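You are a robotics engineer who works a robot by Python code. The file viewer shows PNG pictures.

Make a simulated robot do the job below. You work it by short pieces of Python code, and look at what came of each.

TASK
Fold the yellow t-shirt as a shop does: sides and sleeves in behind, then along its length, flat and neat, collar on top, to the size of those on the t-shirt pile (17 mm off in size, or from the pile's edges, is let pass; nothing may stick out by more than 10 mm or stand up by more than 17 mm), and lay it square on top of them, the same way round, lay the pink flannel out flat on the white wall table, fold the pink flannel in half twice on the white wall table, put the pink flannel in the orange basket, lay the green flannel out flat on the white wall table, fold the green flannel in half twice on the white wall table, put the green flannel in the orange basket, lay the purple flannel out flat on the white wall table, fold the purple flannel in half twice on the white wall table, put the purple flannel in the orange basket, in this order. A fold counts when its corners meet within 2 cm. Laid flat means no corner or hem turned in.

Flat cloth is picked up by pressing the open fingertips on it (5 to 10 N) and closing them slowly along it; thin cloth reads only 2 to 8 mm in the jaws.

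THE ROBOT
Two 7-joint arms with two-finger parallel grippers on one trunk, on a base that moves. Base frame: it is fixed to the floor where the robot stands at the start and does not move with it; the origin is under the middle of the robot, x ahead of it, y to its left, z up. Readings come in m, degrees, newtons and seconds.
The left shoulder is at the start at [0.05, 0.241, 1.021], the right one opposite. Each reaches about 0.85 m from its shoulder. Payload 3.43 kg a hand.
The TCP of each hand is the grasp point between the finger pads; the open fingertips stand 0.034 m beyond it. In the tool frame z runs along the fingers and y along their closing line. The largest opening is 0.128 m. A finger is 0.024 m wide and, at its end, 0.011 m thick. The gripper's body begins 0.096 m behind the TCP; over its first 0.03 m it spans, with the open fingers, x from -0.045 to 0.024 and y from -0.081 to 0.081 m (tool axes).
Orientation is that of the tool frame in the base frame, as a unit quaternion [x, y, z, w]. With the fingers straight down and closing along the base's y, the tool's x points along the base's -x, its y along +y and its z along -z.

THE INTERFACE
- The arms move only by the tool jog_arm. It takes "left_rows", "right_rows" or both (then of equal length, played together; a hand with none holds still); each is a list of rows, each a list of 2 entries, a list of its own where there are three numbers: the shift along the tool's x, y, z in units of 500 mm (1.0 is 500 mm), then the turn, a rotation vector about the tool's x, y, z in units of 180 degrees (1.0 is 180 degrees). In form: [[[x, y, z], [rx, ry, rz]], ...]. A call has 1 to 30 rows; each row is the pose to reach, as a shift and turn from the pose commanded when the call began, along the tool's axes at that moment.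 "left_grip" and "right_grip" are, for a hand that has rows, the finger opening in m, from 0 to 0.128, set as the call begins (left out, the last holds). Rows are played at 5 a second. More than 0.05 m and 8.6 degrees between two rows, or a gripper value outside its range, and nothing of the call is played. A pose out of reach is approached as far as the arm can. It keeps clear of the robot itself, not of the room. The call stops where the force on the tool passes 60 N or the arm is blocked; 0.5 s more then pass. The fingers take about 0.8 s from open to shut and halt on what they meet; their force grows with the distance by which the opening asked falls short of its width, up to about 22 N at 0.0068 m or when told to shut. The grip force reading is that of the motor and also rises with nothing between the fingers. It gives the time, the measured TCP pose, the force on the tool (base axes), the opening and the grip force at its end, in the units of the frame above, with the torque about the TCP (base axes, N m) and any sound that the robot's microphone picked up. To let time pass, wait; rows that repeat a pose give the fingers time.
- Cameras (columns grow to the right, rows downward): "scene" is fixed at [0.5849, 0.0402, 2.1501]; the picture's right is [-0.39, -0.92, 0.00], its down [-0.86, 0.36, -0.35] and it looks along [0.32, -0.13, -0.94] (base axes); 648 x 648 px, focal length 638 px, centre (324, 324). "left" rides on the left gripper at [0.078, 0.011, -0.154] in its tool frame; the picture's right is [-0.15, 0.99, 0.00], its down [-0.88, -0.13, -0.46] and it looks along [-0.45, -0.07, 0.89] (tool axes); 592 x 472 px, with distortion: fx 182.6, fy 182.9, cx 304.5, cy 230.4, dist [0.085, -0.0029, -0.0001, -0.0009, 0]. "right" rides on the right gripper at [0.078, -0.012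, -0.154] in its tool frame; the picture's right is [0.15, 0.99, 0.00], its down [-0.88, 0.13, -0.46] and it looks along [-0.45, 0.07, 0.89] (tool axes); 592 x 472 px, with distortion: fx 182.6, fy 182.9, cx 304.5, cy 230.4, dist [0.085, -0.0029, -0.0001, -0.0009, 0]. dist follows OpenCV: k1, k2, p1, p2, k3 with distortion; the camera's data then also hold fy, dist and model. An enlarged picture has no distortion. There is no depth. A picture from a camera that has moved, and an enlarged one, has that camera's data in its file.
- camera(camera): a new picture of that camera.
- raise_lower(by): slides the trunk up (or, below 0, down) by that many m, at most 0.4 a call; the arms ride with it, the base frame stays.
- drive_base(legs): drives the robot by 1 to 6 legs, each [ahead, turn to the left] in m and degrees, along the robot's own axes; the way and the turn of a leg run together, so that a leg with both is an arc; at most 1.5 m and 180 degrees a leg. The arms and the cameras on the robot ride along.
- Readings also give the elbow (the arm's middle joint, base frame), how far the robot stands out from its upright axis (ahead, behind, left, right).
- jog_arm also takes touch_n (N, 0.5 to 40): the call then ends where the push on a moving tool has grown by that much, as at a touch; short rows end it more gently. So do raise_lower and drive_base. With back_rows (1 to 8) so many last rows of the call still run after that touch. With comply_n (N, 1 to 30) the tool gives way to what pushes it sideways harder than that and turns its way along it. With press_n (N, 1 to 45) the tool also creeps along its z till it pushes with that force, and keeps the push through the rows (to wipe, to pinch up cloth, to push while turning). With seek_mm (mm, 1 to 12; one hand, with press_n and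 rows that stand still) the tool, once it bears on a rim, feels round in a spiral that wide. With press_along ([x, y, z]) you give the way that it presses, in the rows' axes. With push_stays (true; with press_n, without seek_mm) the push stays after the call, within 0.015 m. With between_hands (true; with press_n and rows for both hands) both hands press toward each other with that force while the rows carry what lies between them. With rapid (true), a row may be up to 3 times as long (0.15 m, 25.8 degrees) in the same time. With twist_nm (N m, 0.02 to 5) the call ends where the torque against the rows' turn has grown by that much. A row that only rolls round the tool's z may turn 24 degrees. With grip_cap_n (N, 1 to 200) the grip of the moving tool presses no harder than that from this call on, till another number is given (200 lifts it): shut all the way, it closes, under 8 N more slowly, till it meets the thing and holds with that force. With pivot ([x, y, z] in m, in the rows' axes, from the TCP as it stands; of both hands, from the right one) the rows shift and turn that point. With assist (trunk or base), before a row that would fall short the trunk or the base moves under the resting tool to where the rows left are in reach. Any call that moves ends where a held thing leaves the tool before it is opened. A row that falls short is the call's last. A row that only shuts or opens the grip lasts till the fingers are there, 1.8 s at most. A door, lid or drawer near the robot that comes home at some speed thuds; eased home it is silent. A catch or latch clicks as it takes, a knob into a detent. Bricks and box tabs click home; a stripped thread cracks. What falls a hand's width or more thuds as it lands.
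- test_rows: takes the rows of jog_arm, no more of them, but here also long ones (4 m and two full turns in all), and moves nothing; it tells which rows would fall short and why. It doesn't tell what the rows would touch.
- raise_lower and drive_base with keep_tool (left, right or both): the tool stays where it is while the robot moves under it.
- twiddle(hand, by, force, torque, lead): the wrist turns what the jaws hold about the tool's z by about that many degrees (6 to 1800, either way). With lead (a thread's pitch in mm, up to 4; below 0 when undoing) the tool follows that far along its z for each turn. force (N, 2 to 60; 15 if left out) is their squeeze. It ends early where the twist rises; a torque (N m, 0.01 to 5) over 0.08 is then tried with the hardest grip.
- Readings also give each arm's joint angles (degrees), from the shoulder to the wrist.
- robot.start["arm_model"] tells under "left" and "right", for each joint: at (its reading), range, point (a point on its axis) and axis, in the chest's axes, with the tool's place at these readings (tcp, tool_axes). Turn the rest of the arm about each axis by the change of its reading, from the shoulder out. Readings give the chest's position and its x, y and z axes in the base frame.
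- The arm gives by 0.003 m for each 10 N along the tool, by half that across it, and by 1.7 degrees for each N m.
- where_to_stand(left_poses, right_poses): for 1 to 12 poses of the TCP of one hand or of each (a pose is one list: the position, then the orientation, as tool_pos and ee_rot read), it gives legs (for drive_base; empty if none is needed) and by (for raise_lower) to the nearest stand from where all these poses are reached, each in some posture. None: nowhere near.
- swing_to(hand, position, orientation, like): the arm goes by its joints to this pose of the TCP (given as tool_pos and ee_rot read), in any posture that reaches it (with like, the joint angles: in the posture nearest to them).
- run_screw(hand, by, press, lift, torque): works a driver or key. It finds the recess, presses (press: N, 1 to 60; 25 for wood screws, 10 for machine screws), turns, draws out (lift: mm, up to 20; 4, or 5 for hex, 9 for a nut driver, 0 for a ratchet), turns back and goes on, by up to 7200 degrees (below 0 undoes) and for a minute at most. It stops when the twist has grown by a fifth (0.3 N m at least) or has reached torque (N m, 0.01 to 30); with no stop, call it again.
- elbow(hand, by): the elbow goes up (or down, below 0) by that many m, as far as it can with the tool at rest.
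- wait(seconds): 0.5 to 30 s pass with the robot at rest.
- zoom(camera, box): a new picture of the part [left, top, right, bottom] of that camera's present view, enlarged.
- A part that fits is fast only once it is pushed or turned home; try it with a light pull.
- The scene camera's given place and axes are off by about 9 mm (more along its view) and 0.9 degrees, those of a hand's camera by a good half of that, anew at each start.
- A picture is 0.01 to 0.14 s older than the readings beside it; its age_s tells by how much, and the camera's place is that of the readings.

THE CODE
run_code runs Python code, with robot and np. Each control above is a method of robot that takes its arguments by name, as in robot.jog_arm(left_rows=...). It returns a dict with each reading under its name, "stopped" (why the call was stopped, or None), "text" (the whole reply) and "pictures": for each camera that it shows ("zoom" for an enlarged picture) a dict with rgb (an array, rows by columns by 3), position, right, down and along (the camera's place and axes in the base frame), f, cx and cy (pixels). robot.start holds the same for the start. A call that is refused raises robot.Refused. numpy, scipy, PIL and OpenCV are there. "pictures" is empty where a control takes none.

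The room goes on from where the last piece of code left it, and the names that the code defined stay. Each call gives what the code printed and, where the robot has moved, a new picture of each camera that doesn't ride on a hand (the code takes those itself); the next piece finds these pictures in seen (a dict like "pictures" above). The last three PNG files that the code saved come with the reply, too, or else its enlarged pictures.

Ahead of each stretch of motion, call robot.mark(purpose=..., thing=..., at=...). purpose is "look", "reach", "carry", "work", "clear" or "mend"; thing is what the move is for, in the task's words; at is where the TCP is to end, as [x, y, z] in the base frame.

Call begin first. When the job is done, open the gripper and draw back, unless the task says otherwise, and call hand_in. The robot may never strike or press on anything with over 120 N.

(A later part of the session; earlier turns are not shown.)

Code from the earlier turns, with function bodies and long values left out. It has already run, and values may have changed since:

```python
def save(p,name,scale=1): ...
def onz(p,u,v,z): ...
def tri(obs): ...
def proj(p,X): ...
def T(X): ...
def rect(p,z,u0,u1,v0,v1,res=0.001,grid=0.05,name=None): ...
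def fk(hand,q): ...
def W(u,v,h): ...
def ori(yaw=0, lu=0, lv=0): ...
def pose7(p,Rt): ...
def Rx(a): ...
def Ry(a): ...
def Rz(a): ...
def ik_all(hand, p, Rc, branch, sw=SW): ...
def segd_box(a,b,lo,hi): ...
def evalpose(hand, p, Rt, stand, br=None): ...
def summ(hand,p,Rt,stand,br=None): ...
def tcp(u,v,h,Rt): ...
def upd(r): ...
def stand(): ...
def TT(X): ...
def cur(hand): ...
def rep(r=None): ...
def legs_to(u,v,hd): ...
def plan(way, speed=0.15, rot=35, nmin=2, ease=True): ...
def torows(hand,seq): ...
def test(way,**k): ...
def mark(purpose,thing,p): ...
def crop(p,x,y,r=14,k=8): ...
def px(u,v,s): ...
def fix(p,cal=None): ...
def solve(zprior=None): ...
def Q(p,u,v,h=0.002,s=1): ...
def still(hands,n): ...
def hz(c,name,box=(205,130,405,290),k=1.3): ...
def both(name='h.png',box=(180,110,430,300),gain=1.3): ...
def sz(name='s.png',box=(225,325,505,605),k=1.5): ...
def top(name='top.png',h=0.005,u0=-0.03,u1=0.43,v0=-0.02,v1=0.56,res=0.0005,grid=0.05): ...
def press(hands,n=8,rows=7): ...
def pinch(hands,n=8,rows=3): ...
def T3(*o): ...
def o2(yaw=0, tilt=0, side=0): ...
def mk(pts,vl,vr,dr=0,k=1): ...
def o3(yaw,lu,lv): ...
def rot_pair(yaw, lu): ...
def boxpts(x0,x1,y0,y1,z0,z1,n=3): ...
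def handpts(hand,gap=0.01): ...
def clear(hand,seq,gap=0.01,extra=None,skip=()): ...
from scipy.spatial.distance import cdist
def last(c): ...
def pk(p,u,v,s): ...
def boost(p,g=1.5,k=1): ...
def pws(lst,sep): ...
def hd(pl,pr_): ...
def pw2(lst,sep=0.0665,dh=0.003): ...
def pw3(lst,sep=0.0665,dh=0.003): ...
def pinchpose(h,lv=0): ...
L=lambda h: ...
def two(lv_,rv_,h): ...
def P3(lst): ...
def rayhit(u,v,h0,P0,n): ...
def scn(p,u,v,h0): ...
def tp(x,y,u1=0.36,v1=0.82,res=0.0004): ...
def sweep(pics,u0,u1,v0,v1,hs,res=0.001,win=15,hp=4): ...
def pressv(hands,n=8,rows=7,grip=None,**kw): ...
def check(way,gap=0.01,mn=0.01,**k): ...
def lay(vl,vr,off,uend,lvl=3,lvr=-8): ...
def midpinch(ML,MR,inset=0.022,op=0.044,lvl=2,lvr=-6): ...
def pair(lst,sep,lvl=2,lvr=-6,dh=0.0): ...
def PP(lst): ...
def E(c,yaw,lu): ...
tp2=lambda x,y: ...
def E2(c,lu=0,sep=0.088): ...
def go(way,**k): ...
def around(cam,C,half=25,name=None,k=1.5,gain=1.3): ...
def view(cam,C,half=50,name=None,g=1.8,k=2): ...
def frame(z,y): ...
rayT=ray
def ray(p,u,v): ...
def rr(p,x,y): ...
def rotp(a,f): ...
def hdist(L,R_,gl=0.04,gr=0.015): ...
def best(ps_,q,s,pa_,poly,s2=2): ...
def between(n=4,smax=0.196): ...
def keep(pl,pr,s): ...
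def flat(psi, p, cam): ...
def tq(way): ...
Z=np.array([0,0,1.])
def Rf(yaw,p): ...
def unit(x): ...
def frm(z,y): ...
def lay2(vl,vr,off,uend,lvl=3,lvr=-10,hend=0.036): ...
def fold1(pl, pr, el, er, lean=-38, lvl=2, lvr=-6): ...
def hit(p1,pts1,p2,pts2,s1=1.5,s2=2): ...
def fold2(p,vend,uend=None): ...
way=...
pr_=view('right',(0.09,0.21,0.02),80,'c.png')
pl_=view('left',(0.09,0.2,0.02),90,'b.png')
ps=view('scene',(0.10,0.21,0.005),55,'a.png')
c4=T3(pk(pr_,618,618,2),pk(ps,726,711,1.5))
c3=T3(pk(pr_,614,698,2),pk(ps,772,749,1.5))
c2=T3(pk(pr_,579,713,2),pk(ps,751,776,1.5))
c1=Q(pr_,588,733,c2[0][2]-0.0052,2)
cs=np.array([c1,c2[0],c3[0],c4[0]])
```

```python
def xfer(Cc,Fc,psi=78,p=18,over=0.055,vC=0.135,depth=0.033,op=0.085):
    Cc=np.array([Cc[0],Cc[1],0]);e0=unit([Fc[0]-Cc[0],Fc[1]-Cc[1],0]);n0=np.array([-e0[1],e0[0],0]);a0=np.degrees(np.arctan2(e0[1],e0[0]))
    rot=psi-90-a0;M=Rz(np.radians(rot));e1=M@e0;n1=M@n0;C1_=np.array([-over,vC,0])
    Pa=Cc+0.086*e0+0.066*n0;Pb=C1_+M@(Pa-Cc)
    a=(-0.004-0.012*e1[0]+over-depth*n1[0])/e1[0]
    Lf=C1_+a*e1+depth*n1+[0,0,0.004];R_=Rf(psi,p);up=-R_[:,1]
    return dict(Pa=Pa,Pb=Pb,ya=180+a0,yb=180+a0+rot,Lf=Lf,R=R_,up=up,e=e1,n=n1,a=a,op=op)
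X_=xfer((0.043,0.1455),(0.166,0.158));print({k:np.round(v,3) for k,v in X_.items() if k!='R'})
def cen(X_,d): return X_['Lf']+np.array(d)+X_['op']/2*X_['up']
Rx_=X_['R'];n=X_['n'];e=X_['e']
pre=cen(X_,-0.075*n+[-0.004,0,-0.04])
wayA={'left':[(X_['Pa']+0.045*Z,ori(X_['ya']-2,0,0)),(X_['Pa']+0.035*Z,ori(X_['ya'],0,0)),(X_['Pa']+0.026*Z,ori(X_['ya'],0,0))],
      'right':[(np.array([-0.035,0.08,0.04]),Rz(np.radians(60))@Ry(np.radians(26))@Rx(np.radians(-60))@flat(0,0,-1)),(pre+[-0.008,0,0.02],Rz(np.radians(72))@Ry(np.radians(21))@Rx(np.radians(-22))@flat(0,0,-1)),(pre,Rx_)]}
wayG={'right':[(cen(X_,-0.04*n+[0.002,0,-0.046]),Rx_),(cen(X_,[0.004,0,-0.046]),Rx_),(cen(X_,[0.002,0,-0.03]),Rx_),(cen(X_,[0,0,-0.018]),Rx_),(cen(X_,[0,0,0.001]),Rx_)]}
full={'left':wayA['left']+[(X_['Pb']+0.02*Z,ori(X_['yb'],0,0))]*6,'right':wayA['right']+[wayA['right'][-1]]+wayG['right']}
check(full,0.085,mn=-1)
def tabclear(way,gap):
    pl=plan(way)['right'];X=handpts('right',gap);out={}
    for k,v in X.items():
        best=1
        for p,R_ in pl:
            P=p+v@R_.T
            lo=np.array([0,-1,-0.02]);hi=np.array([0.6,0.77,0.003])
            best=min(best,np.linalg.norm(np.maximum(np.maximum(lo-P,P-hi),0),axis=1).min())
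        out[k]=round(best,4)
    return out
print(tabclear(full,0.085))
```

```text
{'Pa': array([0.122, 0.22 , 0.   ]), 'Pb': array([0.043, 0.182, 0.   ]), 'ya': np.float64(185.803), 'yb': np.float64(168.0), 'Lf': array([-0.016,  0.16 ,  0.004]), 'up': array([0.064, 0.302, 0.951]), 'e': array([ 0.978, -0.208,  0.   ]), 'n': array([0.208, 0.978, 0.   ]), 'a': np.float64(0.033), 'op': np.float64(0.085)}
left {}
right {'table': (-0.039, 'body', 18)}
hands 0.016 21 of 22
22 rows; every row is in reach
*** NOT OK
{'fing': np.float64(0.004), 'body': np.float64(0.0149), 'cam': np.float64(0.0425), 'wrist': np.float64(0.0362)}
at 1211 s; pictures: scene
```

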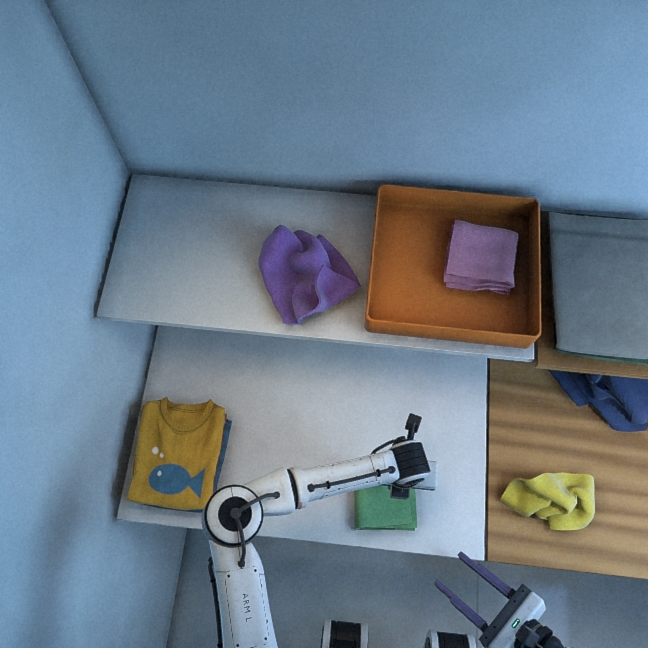

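```python
mark('reach','green flannel',tuple(X_['Pa']+0.026*Z))
r=go(wayA,grip={'left':0.05,'right':X_['op']},rot=45,quiet=True)
mark('carry','green flannel',tuple(X_['Pb']+0.02*Z))
press(['left'],8,6)
h0=cur('left')[0][2]-0.0005;print(h0)
if h0<0.024:
    r=go({'left':[((X_['Pa']+X_['Pb'])/2+h0*Z,ori((X_['ya']+X_['yb'])/2,0,0)),(X_['Pb']+h0*Z,ori(X_['yb'],0,0))]},speed=0.055)
pr_=view('right',(-0.01,0.14,0.0),95,'c.png')
ps=view('scene',(0.0,0.17,0.005),50,'a.png')
```

```text
stopped: None t 1215.1 {'left_mean force': [2.46, 0.3, 4.63], 'right_mean force': [1.11, 0.31, 1.34], "left joints allow a turn about the tool's z of": [60.0, -280.0], 'stops so far': 1}
stand [-0.339  0.13   0.5    1.145] out [0.56, 0.28, 0.42, 0.55]
left tip [0.1214 0.2198 0.0218] z [ 0.  0. -1.] x [1.  0.1 0. ] gap 0.0499 gf 0.1 F [1.8 1.7 5.2] el [0.   0.48 0.38] q [  90   24 -107   93   89  -73 -105]
right tip [-0.0324  0.1     0.0044] z [ 0.2   0.93 -0.31] x [ 0.98 -0.21  0.  ] gap 0.0848 gf 0.1 F [1.  1.5 1.3] el [-0.29 -0.35  0.19] q [ -6  52 -41 115 -64  30  -2]
0.021264437869043952
stopped: None t 1217.7 {"left joints allow a turn about the tool's z of": [60.0, -280.0], 'stops so far': 1}
stand [-0.339  0.13   0.5    1.141] out [0.48, 0.28, 0.4, 0.56]
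left tip [0.0427 0.1808 0.0212] z [-0.  0. -1.] x [ 0.98 -0.2  -0.  ] gap 0.0499 gf 0.1 F [2.8 4.  3.9] el [0.01 0.46 0.38] q [  91   21 -108  107   86  -73 -105]
right tip [-0.0324  0.1001  0.0047] z [ 0.2   0.93 -0.31] x [ 0.98 -0.21  0.  ] gap 0.0848 gf 0.0 F [1.7 1.6 2. ] el [-0.29 -0.35  0.19] q [ -5  53 -41 116 -65  29   0]
at 1218 s; pictures: scene, c.png, a.png
```

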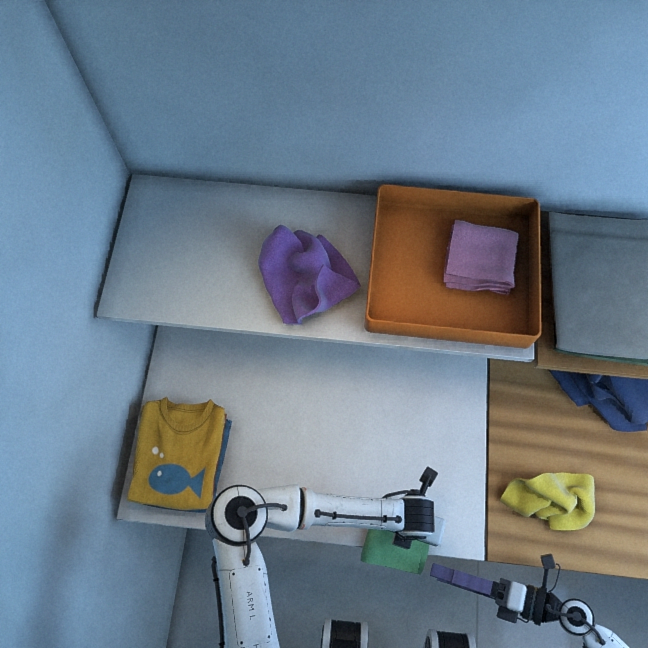

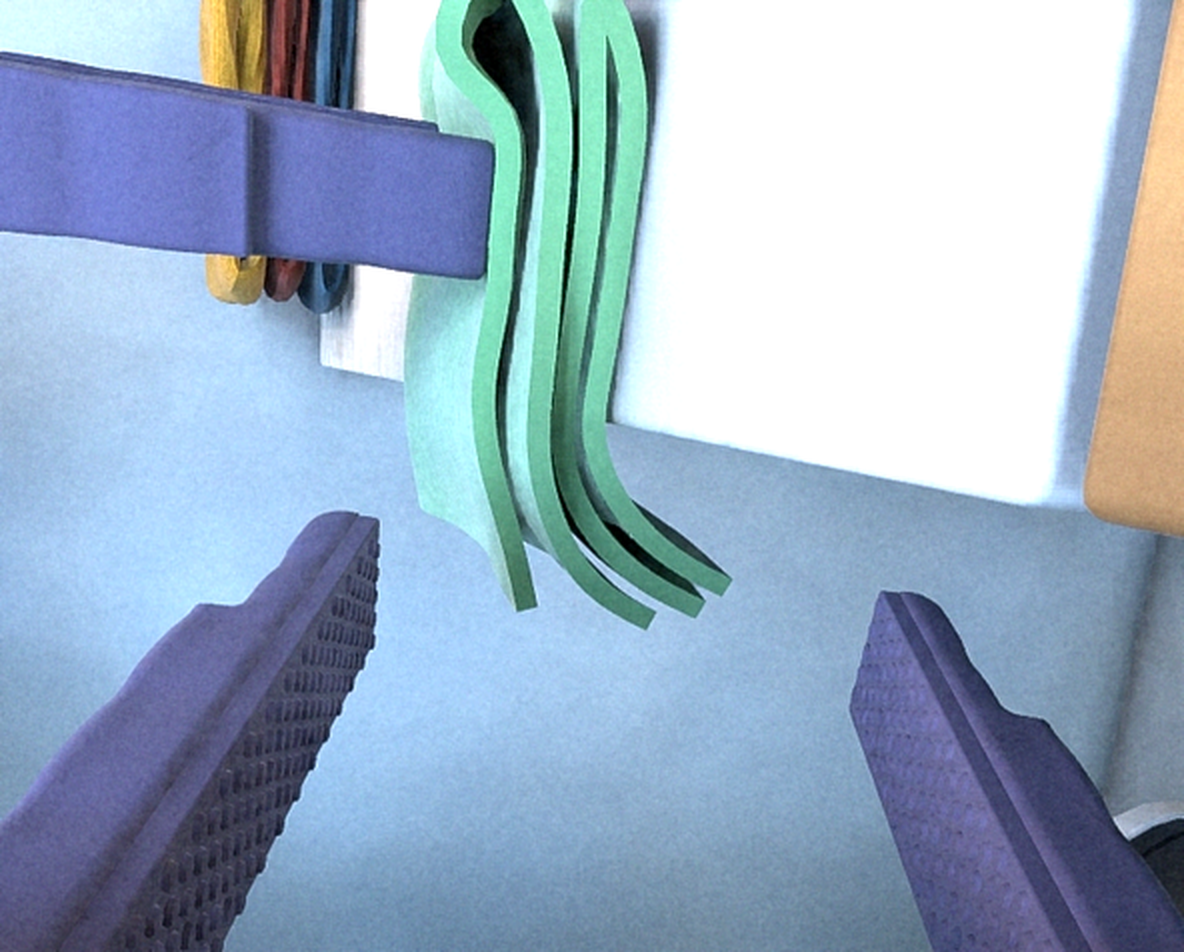

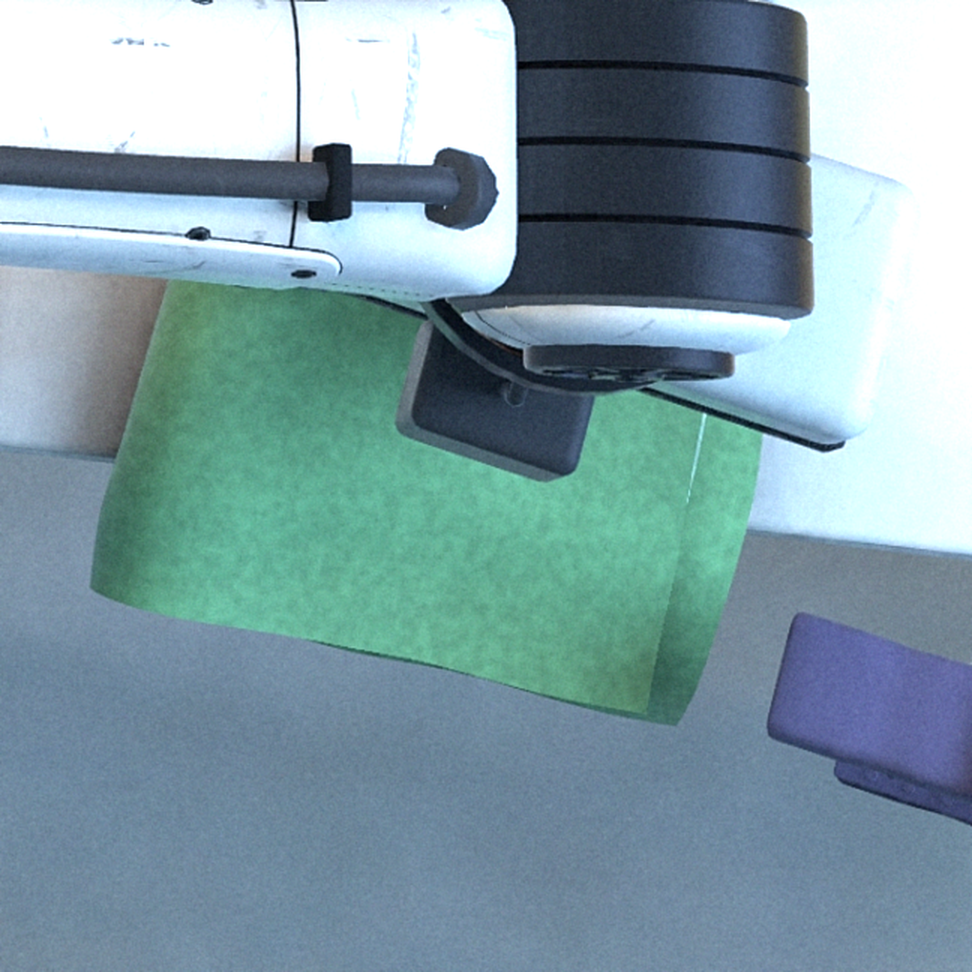

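```python
for nm,(x,y) in dict(L1=(731,582),L1b=(680,540),L1c=(635,502),L2=(700,608),L3=(650,620)).items():
    o,d=rayT(pr_,x,y,2);print(nm,np.round(o+d*(0.133-o[1])/d[1],4))
wayG={'right':[(cen(X_,-0.045*n+[0.003,0,-0.05]),Rx_),(cen(X_,[0.008,0,-0.05]),Rx_),(cen(X_,[0.007,0,-0.037]),Rx_),(cen(X_,[0.0015,0,-0.028]),Rx_),(cen(X_,[-0.002,0,-0.017]),Rx_),(cen(X_,[-0.003,0,0.001]),Rx_)]}
print(tabclear(wayG,0.085))
mark('reach','green flannel',tuple(X_['Lf']))
if test(wayG):
    r=go(wayG,speed=[0.06,0.06,0.03,0.025,0.025,0.03])
    pr_=view('right',(-0.02,0.14,0.005),75,'c.png')
    ps=view('scene',(0.0,0.17,0.005),50,'a.png')
```

```text
L1 [-0.0305  0.133  -0.0296]
L1b [-0.0222  0.133  -0.0173]
L1c [-0.015   0.133  -0.0069]
L2 [-0.0361  0.133  -0.0232]
L3 [-0.0388  0.133  -0.0124]
{'fing': np.float64(0.0039), 'body': np.float64(0.0085), 'cam': np.float64(0.0385), 'wrist': np.float64(0.0298)}
7 rows; every row is in reach
stopped: None t 1222.1 {"right joints allow a turn about the tool's z of": [140.0, -210.0], 'stops so far': 1}
stand [-0.339  0.13   0.5    1.141] out [0.48, 0.28, 0.4, 0.53]
left tip [0.043  0.1811 0.0211] z [-0.  0. -1.] x [ 0.98 -0.2  -0.  ] gap 0.0499 gf 0.0 F [1.6 3.2 4.1] el [0.01 0.46 0.38] q [  91   21 -108  107   86  -73 -106]
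right tip [-0.0158  0.1733  0.0444] z [ 0.2   0.93 -0.31] x [ 0.98 -0.21  0.  ] gap 0.085 gf 0.0 F [0.1 0.9 0.7] el [-0.23 -0.33  0.17] q [ 12  48 -56 121 -94  22  35]
at 1222 s; pictures: scene, c.png, a.png
```

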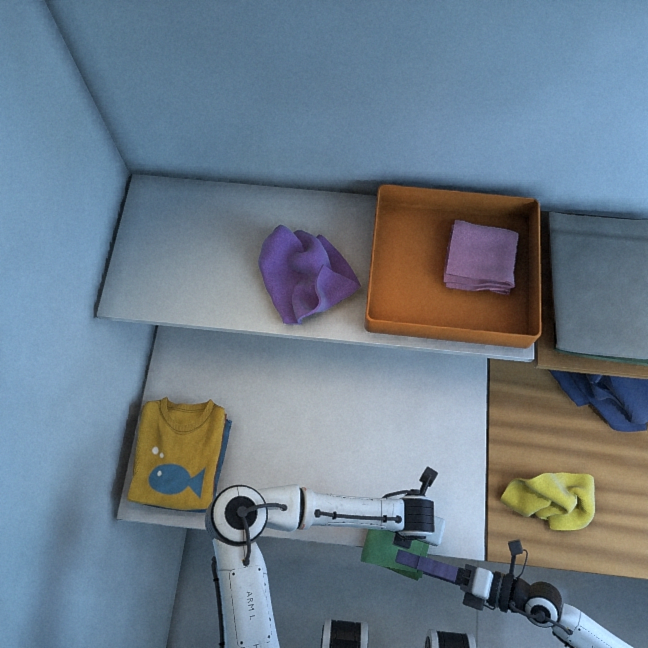

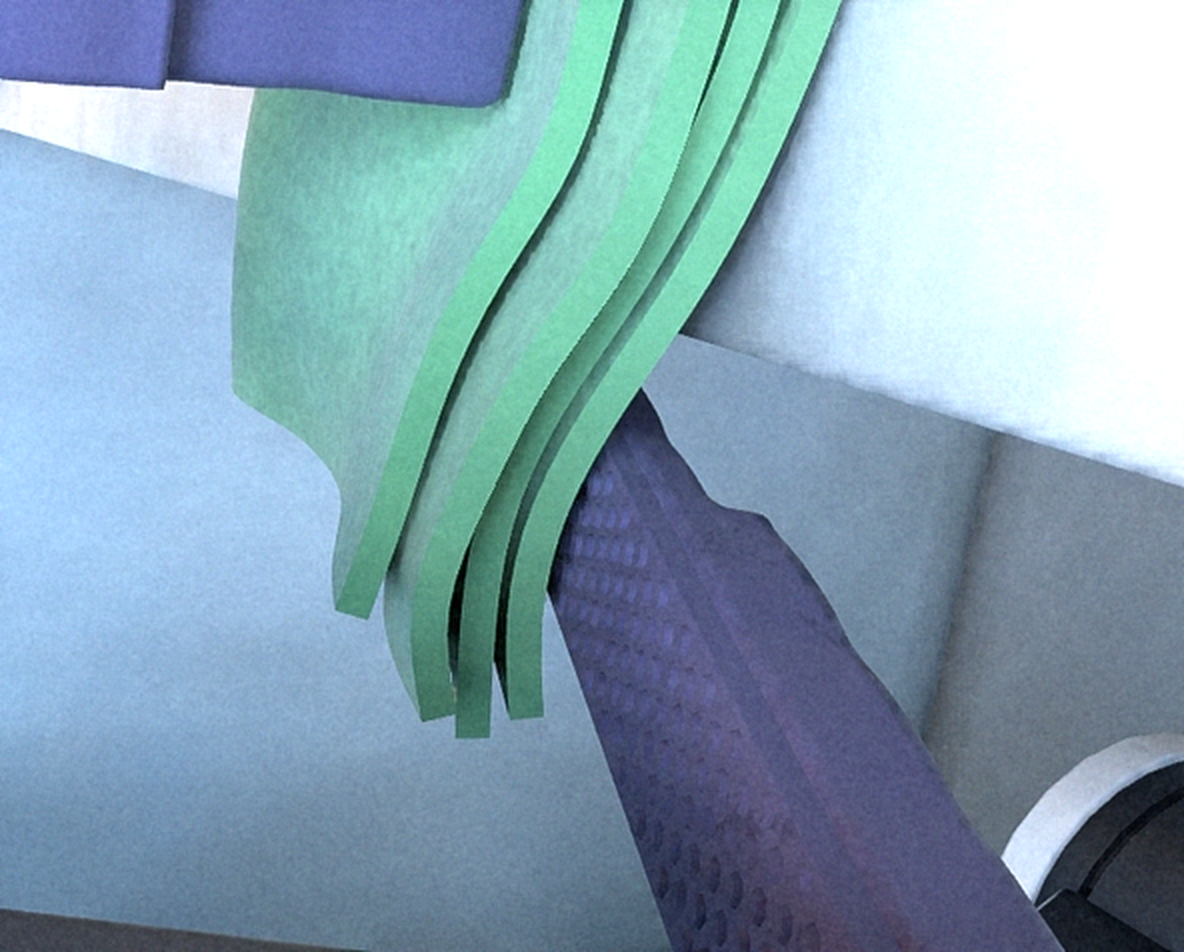

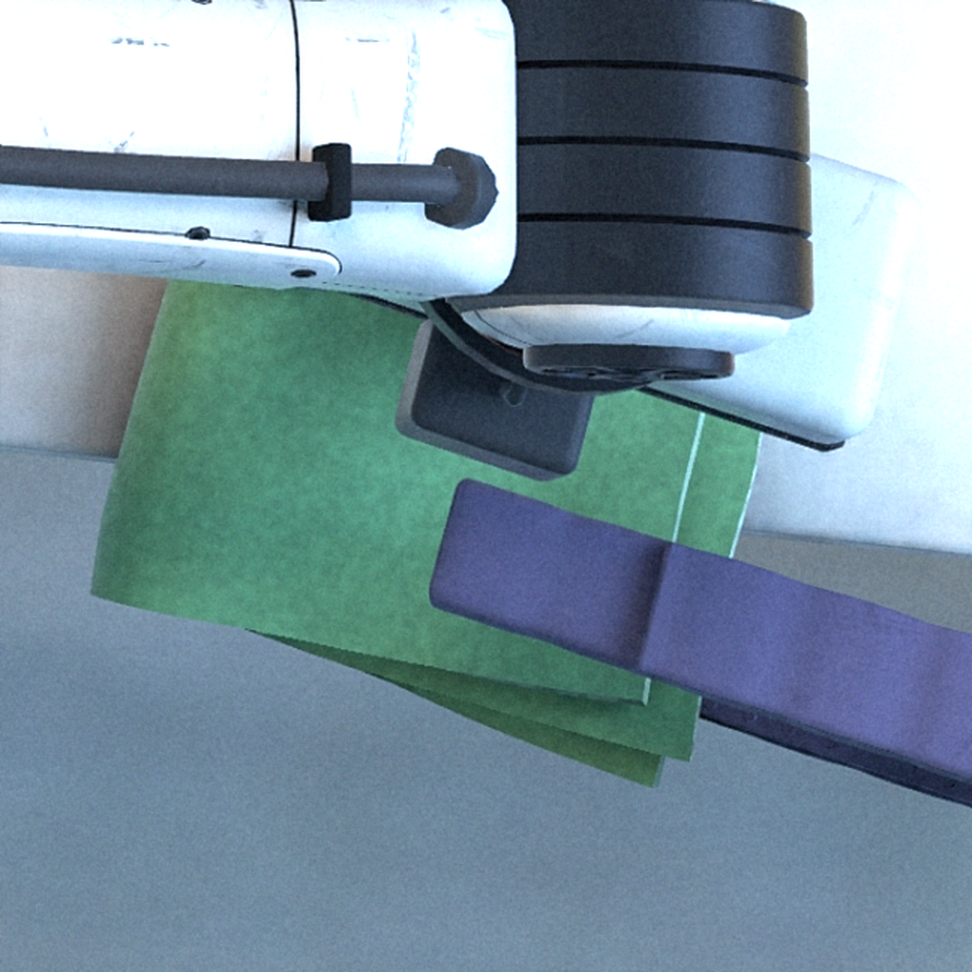

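```python
import inspect
print(stand(), cur('left'), cur('right'))
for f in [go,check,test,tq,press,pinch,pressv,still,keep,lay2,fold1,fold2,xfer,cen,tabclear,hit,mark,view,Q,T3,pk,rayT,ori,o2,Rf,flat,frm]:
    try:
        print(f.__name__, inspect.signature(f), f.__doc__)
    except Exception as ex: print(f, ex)
print(X_)
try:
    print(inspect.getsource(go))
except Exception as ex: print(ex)
```

```text
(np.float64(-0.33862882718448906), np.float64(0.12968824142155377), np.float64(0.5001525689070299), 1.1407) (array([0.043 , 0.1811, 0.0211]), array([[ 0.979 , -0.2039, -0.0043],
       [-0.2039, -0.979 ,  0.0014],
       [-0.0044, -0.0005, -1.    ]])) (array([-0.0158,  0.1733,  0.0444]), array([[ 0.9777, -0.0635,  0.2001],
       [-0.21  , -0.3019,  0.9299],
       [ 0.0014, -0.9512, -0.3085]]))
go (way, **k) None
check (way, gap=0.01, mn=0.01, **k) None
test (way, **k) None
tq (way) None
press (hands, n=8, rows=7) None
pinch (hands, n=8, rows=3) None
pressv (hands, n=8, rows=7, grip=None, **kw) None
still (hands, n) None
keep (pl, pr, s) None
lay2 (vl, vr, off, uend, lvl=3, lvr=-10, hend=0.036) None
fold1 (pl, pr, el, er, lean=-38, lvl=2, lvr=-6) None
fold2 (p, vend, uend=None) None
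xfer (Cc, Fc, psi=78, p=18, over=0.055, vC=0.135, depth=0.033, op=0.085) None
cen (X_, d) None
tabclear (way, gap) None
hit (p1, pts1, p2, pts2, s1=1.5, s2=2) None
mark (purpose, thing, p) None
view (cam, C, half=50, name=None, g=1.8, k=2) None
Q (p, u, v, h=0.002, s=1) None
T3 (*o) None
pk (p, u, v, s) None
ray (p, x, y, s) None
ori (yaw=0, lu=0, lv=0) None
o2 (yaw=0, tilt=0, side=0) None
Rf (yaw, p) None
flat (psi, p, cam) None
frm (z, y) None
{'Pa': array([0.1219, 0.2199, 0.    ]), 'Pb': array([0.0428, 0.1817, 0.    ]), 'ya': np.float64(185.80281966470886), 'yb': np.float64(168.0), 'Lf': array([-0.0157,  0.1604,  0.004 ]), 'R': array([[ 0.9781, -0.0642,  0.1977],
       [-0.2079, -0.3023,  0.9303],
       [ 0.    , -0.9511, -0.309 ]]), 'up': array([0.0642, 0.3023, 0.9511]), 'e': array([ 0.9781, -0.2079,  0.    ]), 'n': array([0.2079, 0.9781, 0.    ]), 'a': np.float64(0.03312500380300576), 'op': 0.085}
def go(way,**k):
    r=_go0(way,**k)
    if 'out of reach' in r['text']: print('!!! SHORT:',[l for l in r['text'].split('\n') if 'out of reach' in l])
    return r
at 1222 s; pictures: none, as the robot has not moved
```

```python
ps=view('scene',(0.05,0.17,0.01),90,'s.png')
pr=view('right',(0.0,0.17,0.01),110,'r.png')
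```

```text
at 1222 s; pictures: s.png, r.png
```

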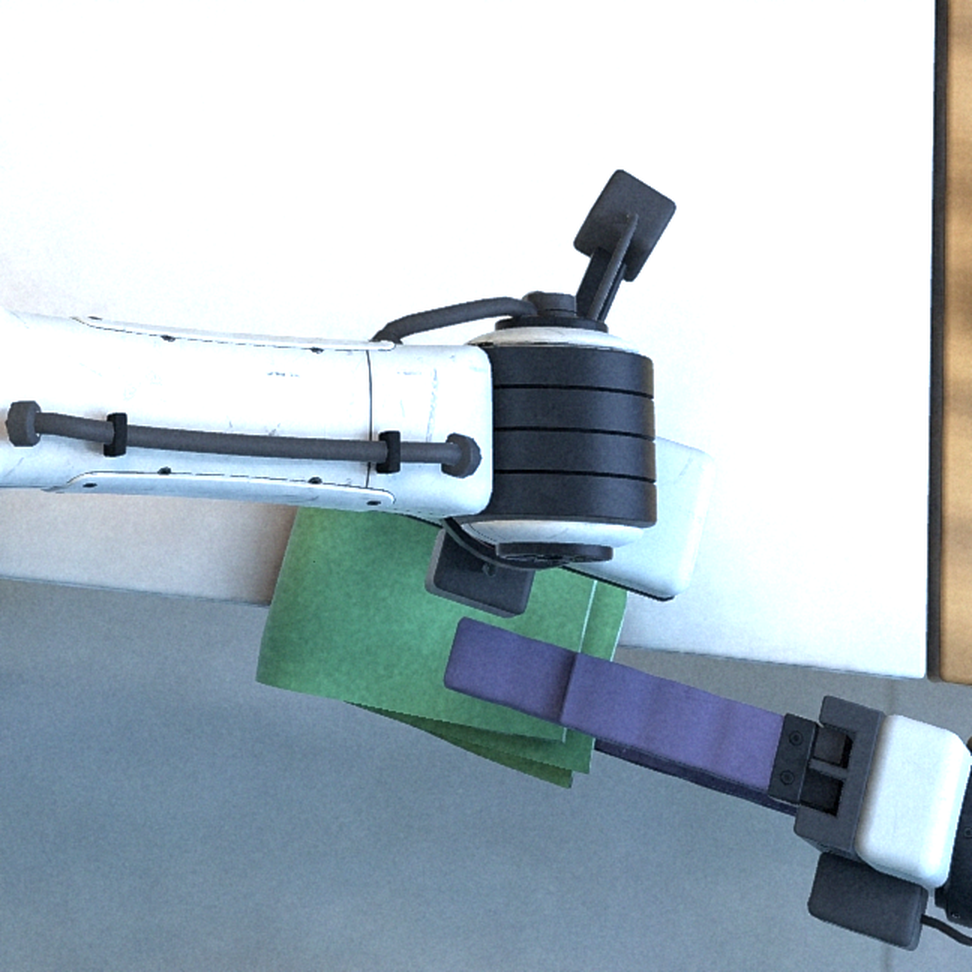

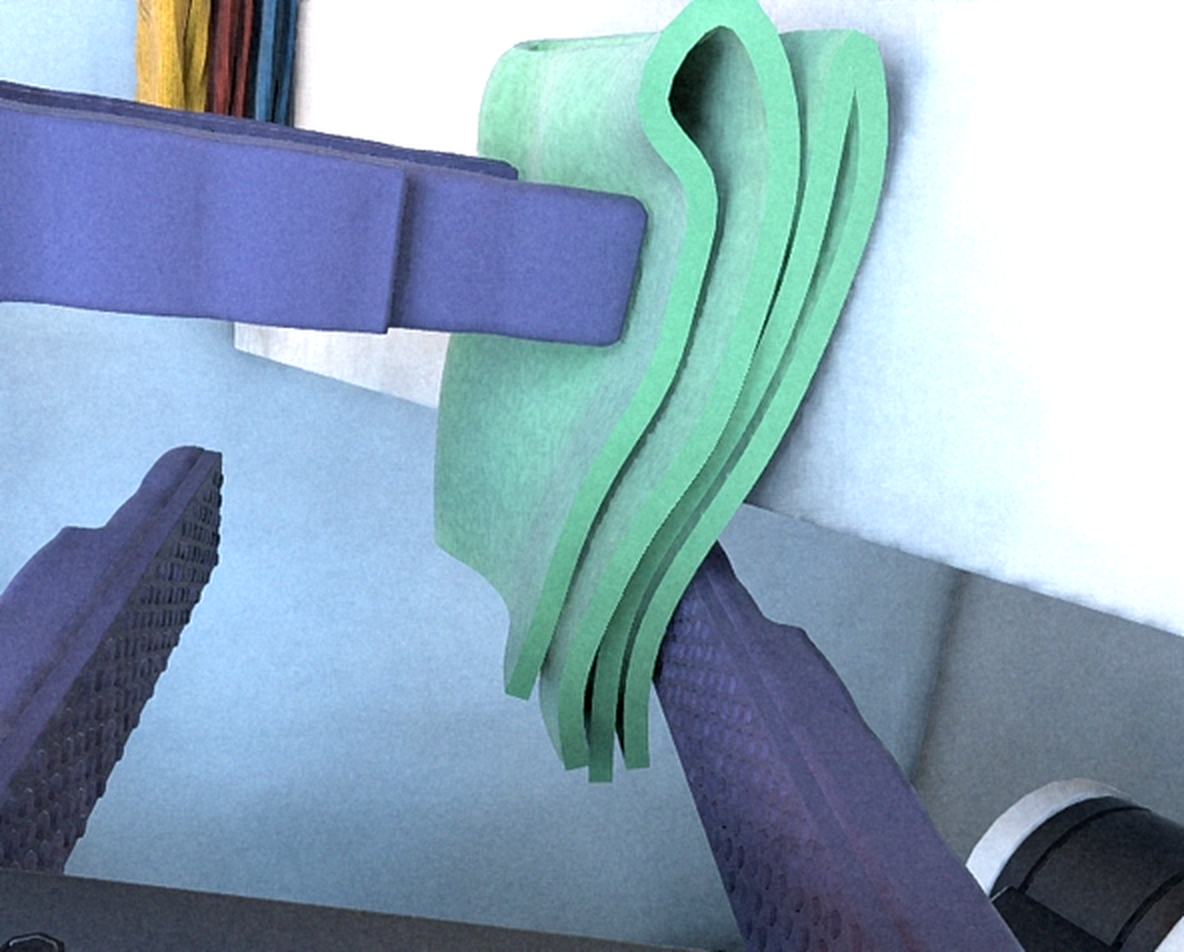

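```python
cR,R_=cur('right');up=X_['up']
Lf_now=cR-0.0425*up
print(Lf_now)
cF=Lf_now+0.007*Z+0.0045*up
way={'right':[(cR-0.003*up,X_['R']),(cF,X_['R'])]}
print(cF,tq(way))
mark('reach','green flannel',cF)
r=go(way,speed=[0.015,0.06],grip={'right':0.0},hold=5,ease=False)
ps=view('scene',(0.05,0.17,0.01),90,'s.png')
pr=view('right',(0.0,0.17,0.01),110,'r.png')
```

```text
[-0.0185  0.1605  0.004 ]
[-0.0183  0.1618  0.0152] ok
stopped: None t 1224.5 {'left_mean force': [2.97, 0.99, 4.84], 'right_mean force': [0.4, -0.67, 1.7], "right joints allow a turn about the tool's z of": [290.0, -190.0], 'stops so far': 1}
stand [-0.339  0.13   0.5    1.141] out [0.48, 0.28, 0.4, 0.53]
left tip [0.043  0.181  0.0211] z [-0.  0. -1.] x [ 0.98 -0.2  -0.  ] gap 0.0499 gf 0.1 F [2.  2.4 5.1] el [0.01 0.46 0.38] q [  91   21 -108  107   86  -73 -106]
right tip [-0.0185  0.1613  0.0162] z [ 0.2   0.93 -0.31] x [ 0.98 -0.21 -0.  ] gap 0.011 gf 20.3 F [ 0.6  0.8 -0.1] el [-0.24 -0.33  0.16] q [  8  47 -54 116 -82  23  20]
at 1225 s; pictures: scene, s.png, r.png
```

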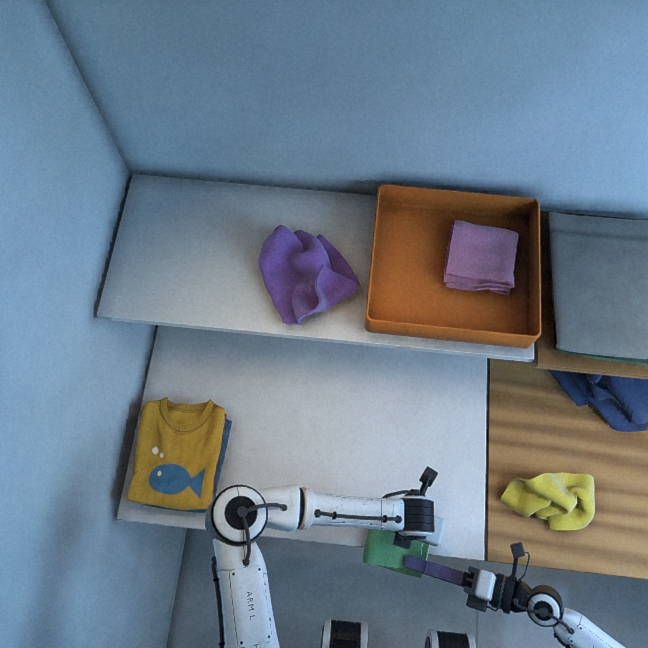

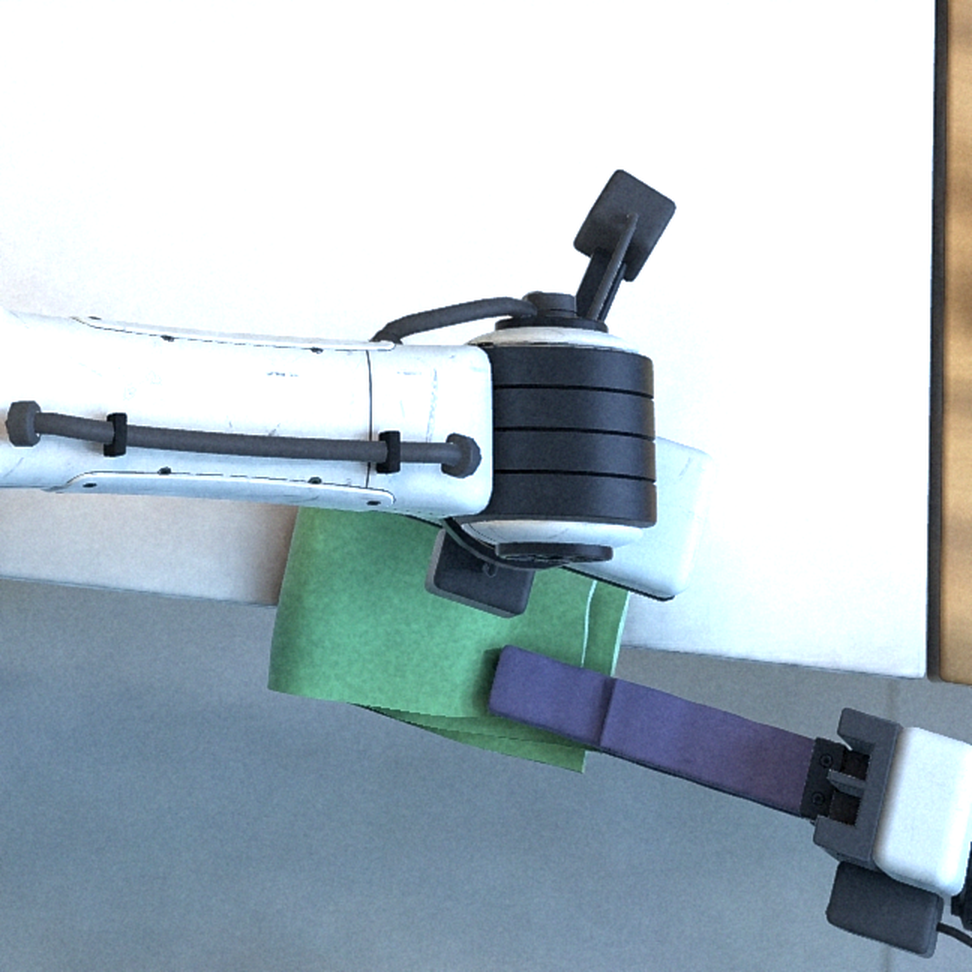

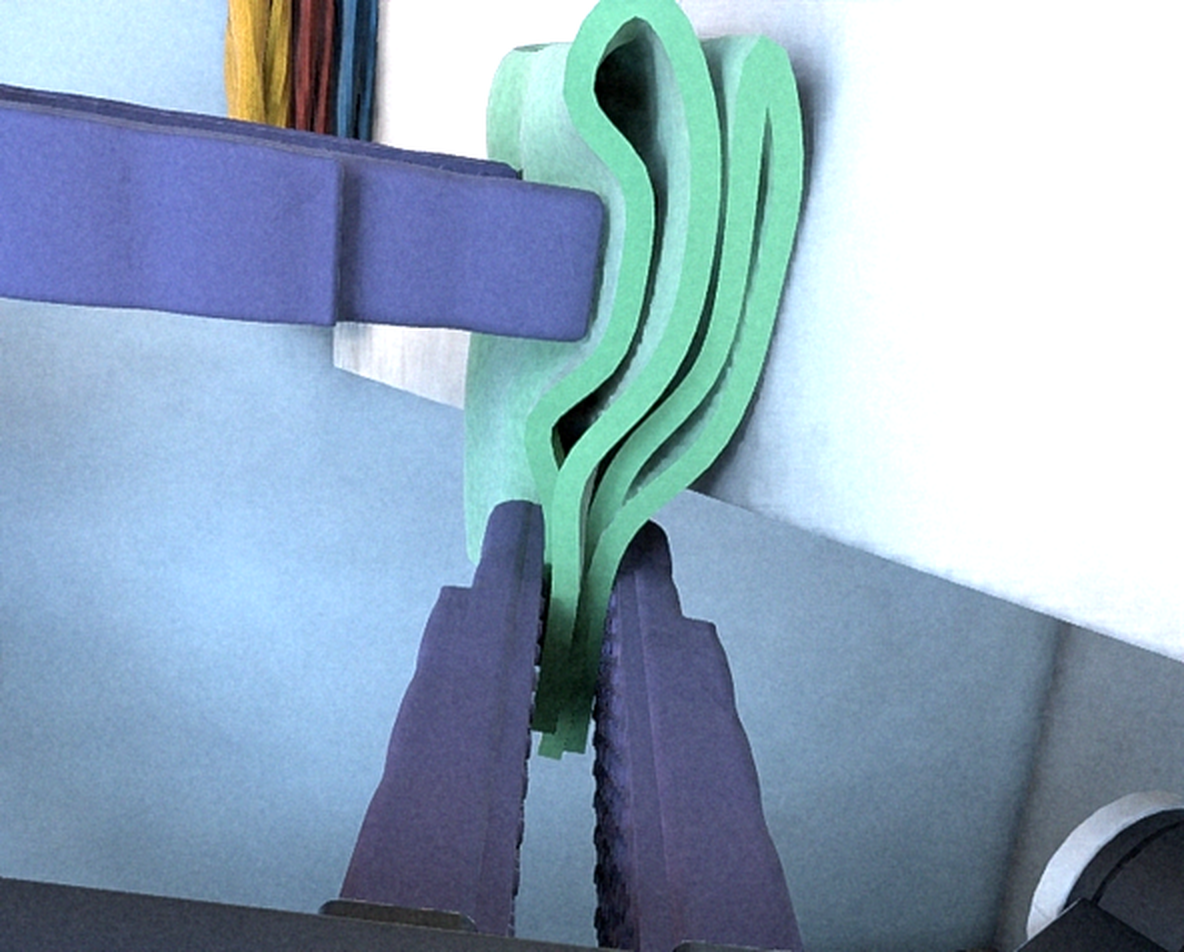

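```python
for k,v in list(globals().items()):
    if isinstance(v,dict) and 'right' in v and isinstance(v['right'],list) and len(v['right'])>=3:
        try: print(k,[np.round(np.array(p[0],float),3).tolist() for p in v['right']])
        except Exception as ex: pass
cL,RL=cur('left');cR,RR=cur('right')
wayL={'left':[(cL+[.003,.005,.03],ori(168,0,3)),((.07,.24,.09),ori(170,-10,15)),((.09,.32,.14),ori(190,-22,28)),((.10,.34,.19),ori(200,-32,38)),((.12,.33,.23),ori(205,-38,42))],
      'right':[(cR+[0,0,0.002],X_['R']),((-0.008,0.158,0.04),Rf(60,24)),((0.025,0.15,0.10),Rf(50,42)),((0.065,0.145,0.165),Rf(35,54)),((0.10,0.14,0.23),Rf(20,58))]}
check(wayL,0.05,mn=-1)
```

```text
w [[0.234, 0.167, 0.045], [0.207, 0.166, 0.08], [0.167, 0.166, 0.094], [0.128, 0.165, 0.078], [0.102, 0.165, 0.047], [0.092, 0.165, 0.024]]
pl [[0.088, 0.244, 0.16], [0.087, 0.238, 0.165], [0.084, 0.229, 0.172], [0.082, 0.22, 0.178], [0.079, 0.211, 0.185], [0.076, 0.203, 0.192], [0.073, 0.196, 0.2], [0.069, 0.188, 0.207], [0.065, 0.181, 0.215], [0.061, 0.174, 0.224], [0.057, 0.167, 0.232], [0.052, 0.161, 0.24], [0.047, 0.155, 0.248], [0.042, 0.149, 0.254], [0.036, 0.145, 0.258], [0.031, 0.14, 0.262], [0.025, 0.136, 0.266], [0.018, 0.133, 0.269], [0.012, 0.13, 0.271], [0.007, 0.128, 0.273], [0.005, 0.127, 0.273]]
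w2 [[0.062, 0.24, 0.018], [0.064, 0.19, 0.016], [0.065, 0.152, 0.015]]
w1 [[0.05, 0.22, 0.06], [0.1, 0.275, 0.047], [0.101, 0.278, 0.02], [0.07, 0.278, 0.019], [0.062, 0.272, 0.018]]
way2 [[0.213, 0.27, 0.235], [0.225, 0.285, 0.24], [0.24, 0.307, 0.235], [0.24, 0.307, 0.235], [0.27, 0.307, 0.2], [0.22, 0.307, 0.18], [0.05, 0.307, 0.02]]
wp [[0.126, 0.178, 0.053], [0.128, 0.178, 0.036], [0.139, 0.178, 0.022]]
wayA [[-0.035, 0.08, 0.04], [-0.041, 0.1, 0.024], [-0.033, 0.1, 0.004]]
wayG [[-0.019, 0.129, -0.006], [-0.005, 0.173, -0.006], [-0.006, 0.173, 0.007], [-0.012, 0.173, 0.016], [-0.015, 0.173, 0.027], [-0.016, 0.173, 0.045]]
full [[-0.035, 0.08, 0.04], [-0.041, 0.1, 0.024], [-0.033, 0.1, 0.004], [-0.033, 0.1, 0.004], [-0.019, 0.134, -0.002], [-0.009, 0.173, -0.002], [-0.011, 0.173, 0.014], [-0.013, 0.173, 0.026], [-0.013, 0.173, 0.045]]
left {}
right {'table': (-0.021, 'body', 0)}
hands 0.033 0 of 15
15 rows; every row is in reach
at 1225 s; pictures: scene
```

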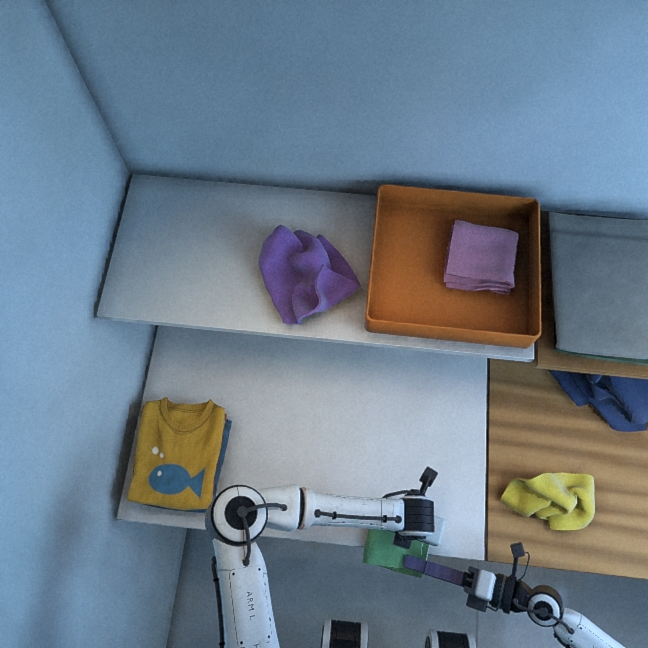

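```python
print(tabclear({'right':wayL['right']},0.011))
```

```text
{'fing': np.float64(0.0085), 'body': np.float64(0.0276), 'cam': np.float64(0.0669), 'wrist': np.float64(0.0628)}
at 1225 s; pictures: none, as the robot has not moved
```

```python
way={'left':wayL['left']+[((.13,.35,.34),ori(200,-42,35)),((0.135,0.36,0.44),ori(195,-45,28))],
     'right':wayL['right']+[((0.12,0.135,0.36),Rf(16,55)),((0.135,0.13,0.49),Rf(14,52))]}
ok=check(way,0.05,mn=-1)
if ok:
    mark('carry','green flannel',(0.135,0.13,0.49))
    r=go(way,speed=0.13,rot=30)
    pr=view('right',cur('right')[0]+[0.02,0,-0.04],110,'r.png')
    pl_=view('left',cur('right')[0]+[0.02,0,-0.04],80,'l.png')
```

```text
left {}
right {'table': (-0.021, 'body', 0)}
hands 0.033 0 of 24
24 rows; every row is in reach
stopped: None t 1230.4 {"left joints allow a turn about the tool's z of": [40.0, -300.0], "right joints allow a turn about the tool's z of": [20.0, -320.0], 'stops so far': 1}
stand [-0.339  0.13   0.5    1.14 ] out [0.49, 0.28, 0.6, 0.37]
left tip [0.134  0.3609 0.4401] z [ 0.63 -0.47 -0.62] x [0.77 0.23 0.6 ] gap 0.0499 gf 0.1 F [ 0.9  1.3 -1.7] el [-0.21  0.67  0.44] q [ 120   75  -77  116  108  -72 -129]
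right tip [0.1367 0.1312 0.4888] z [ 0.59  0.15 -0.79] x [ 0.24 -0.97 -0.  ] gap 0.0108 gf 20.0 F [-0.8  2.2  0.1] el [-0.04 -0.18  0.57] q [126  16 -71  90 -89 101 154]
at 1231 s; pictures: scene, r.png, l.png
```

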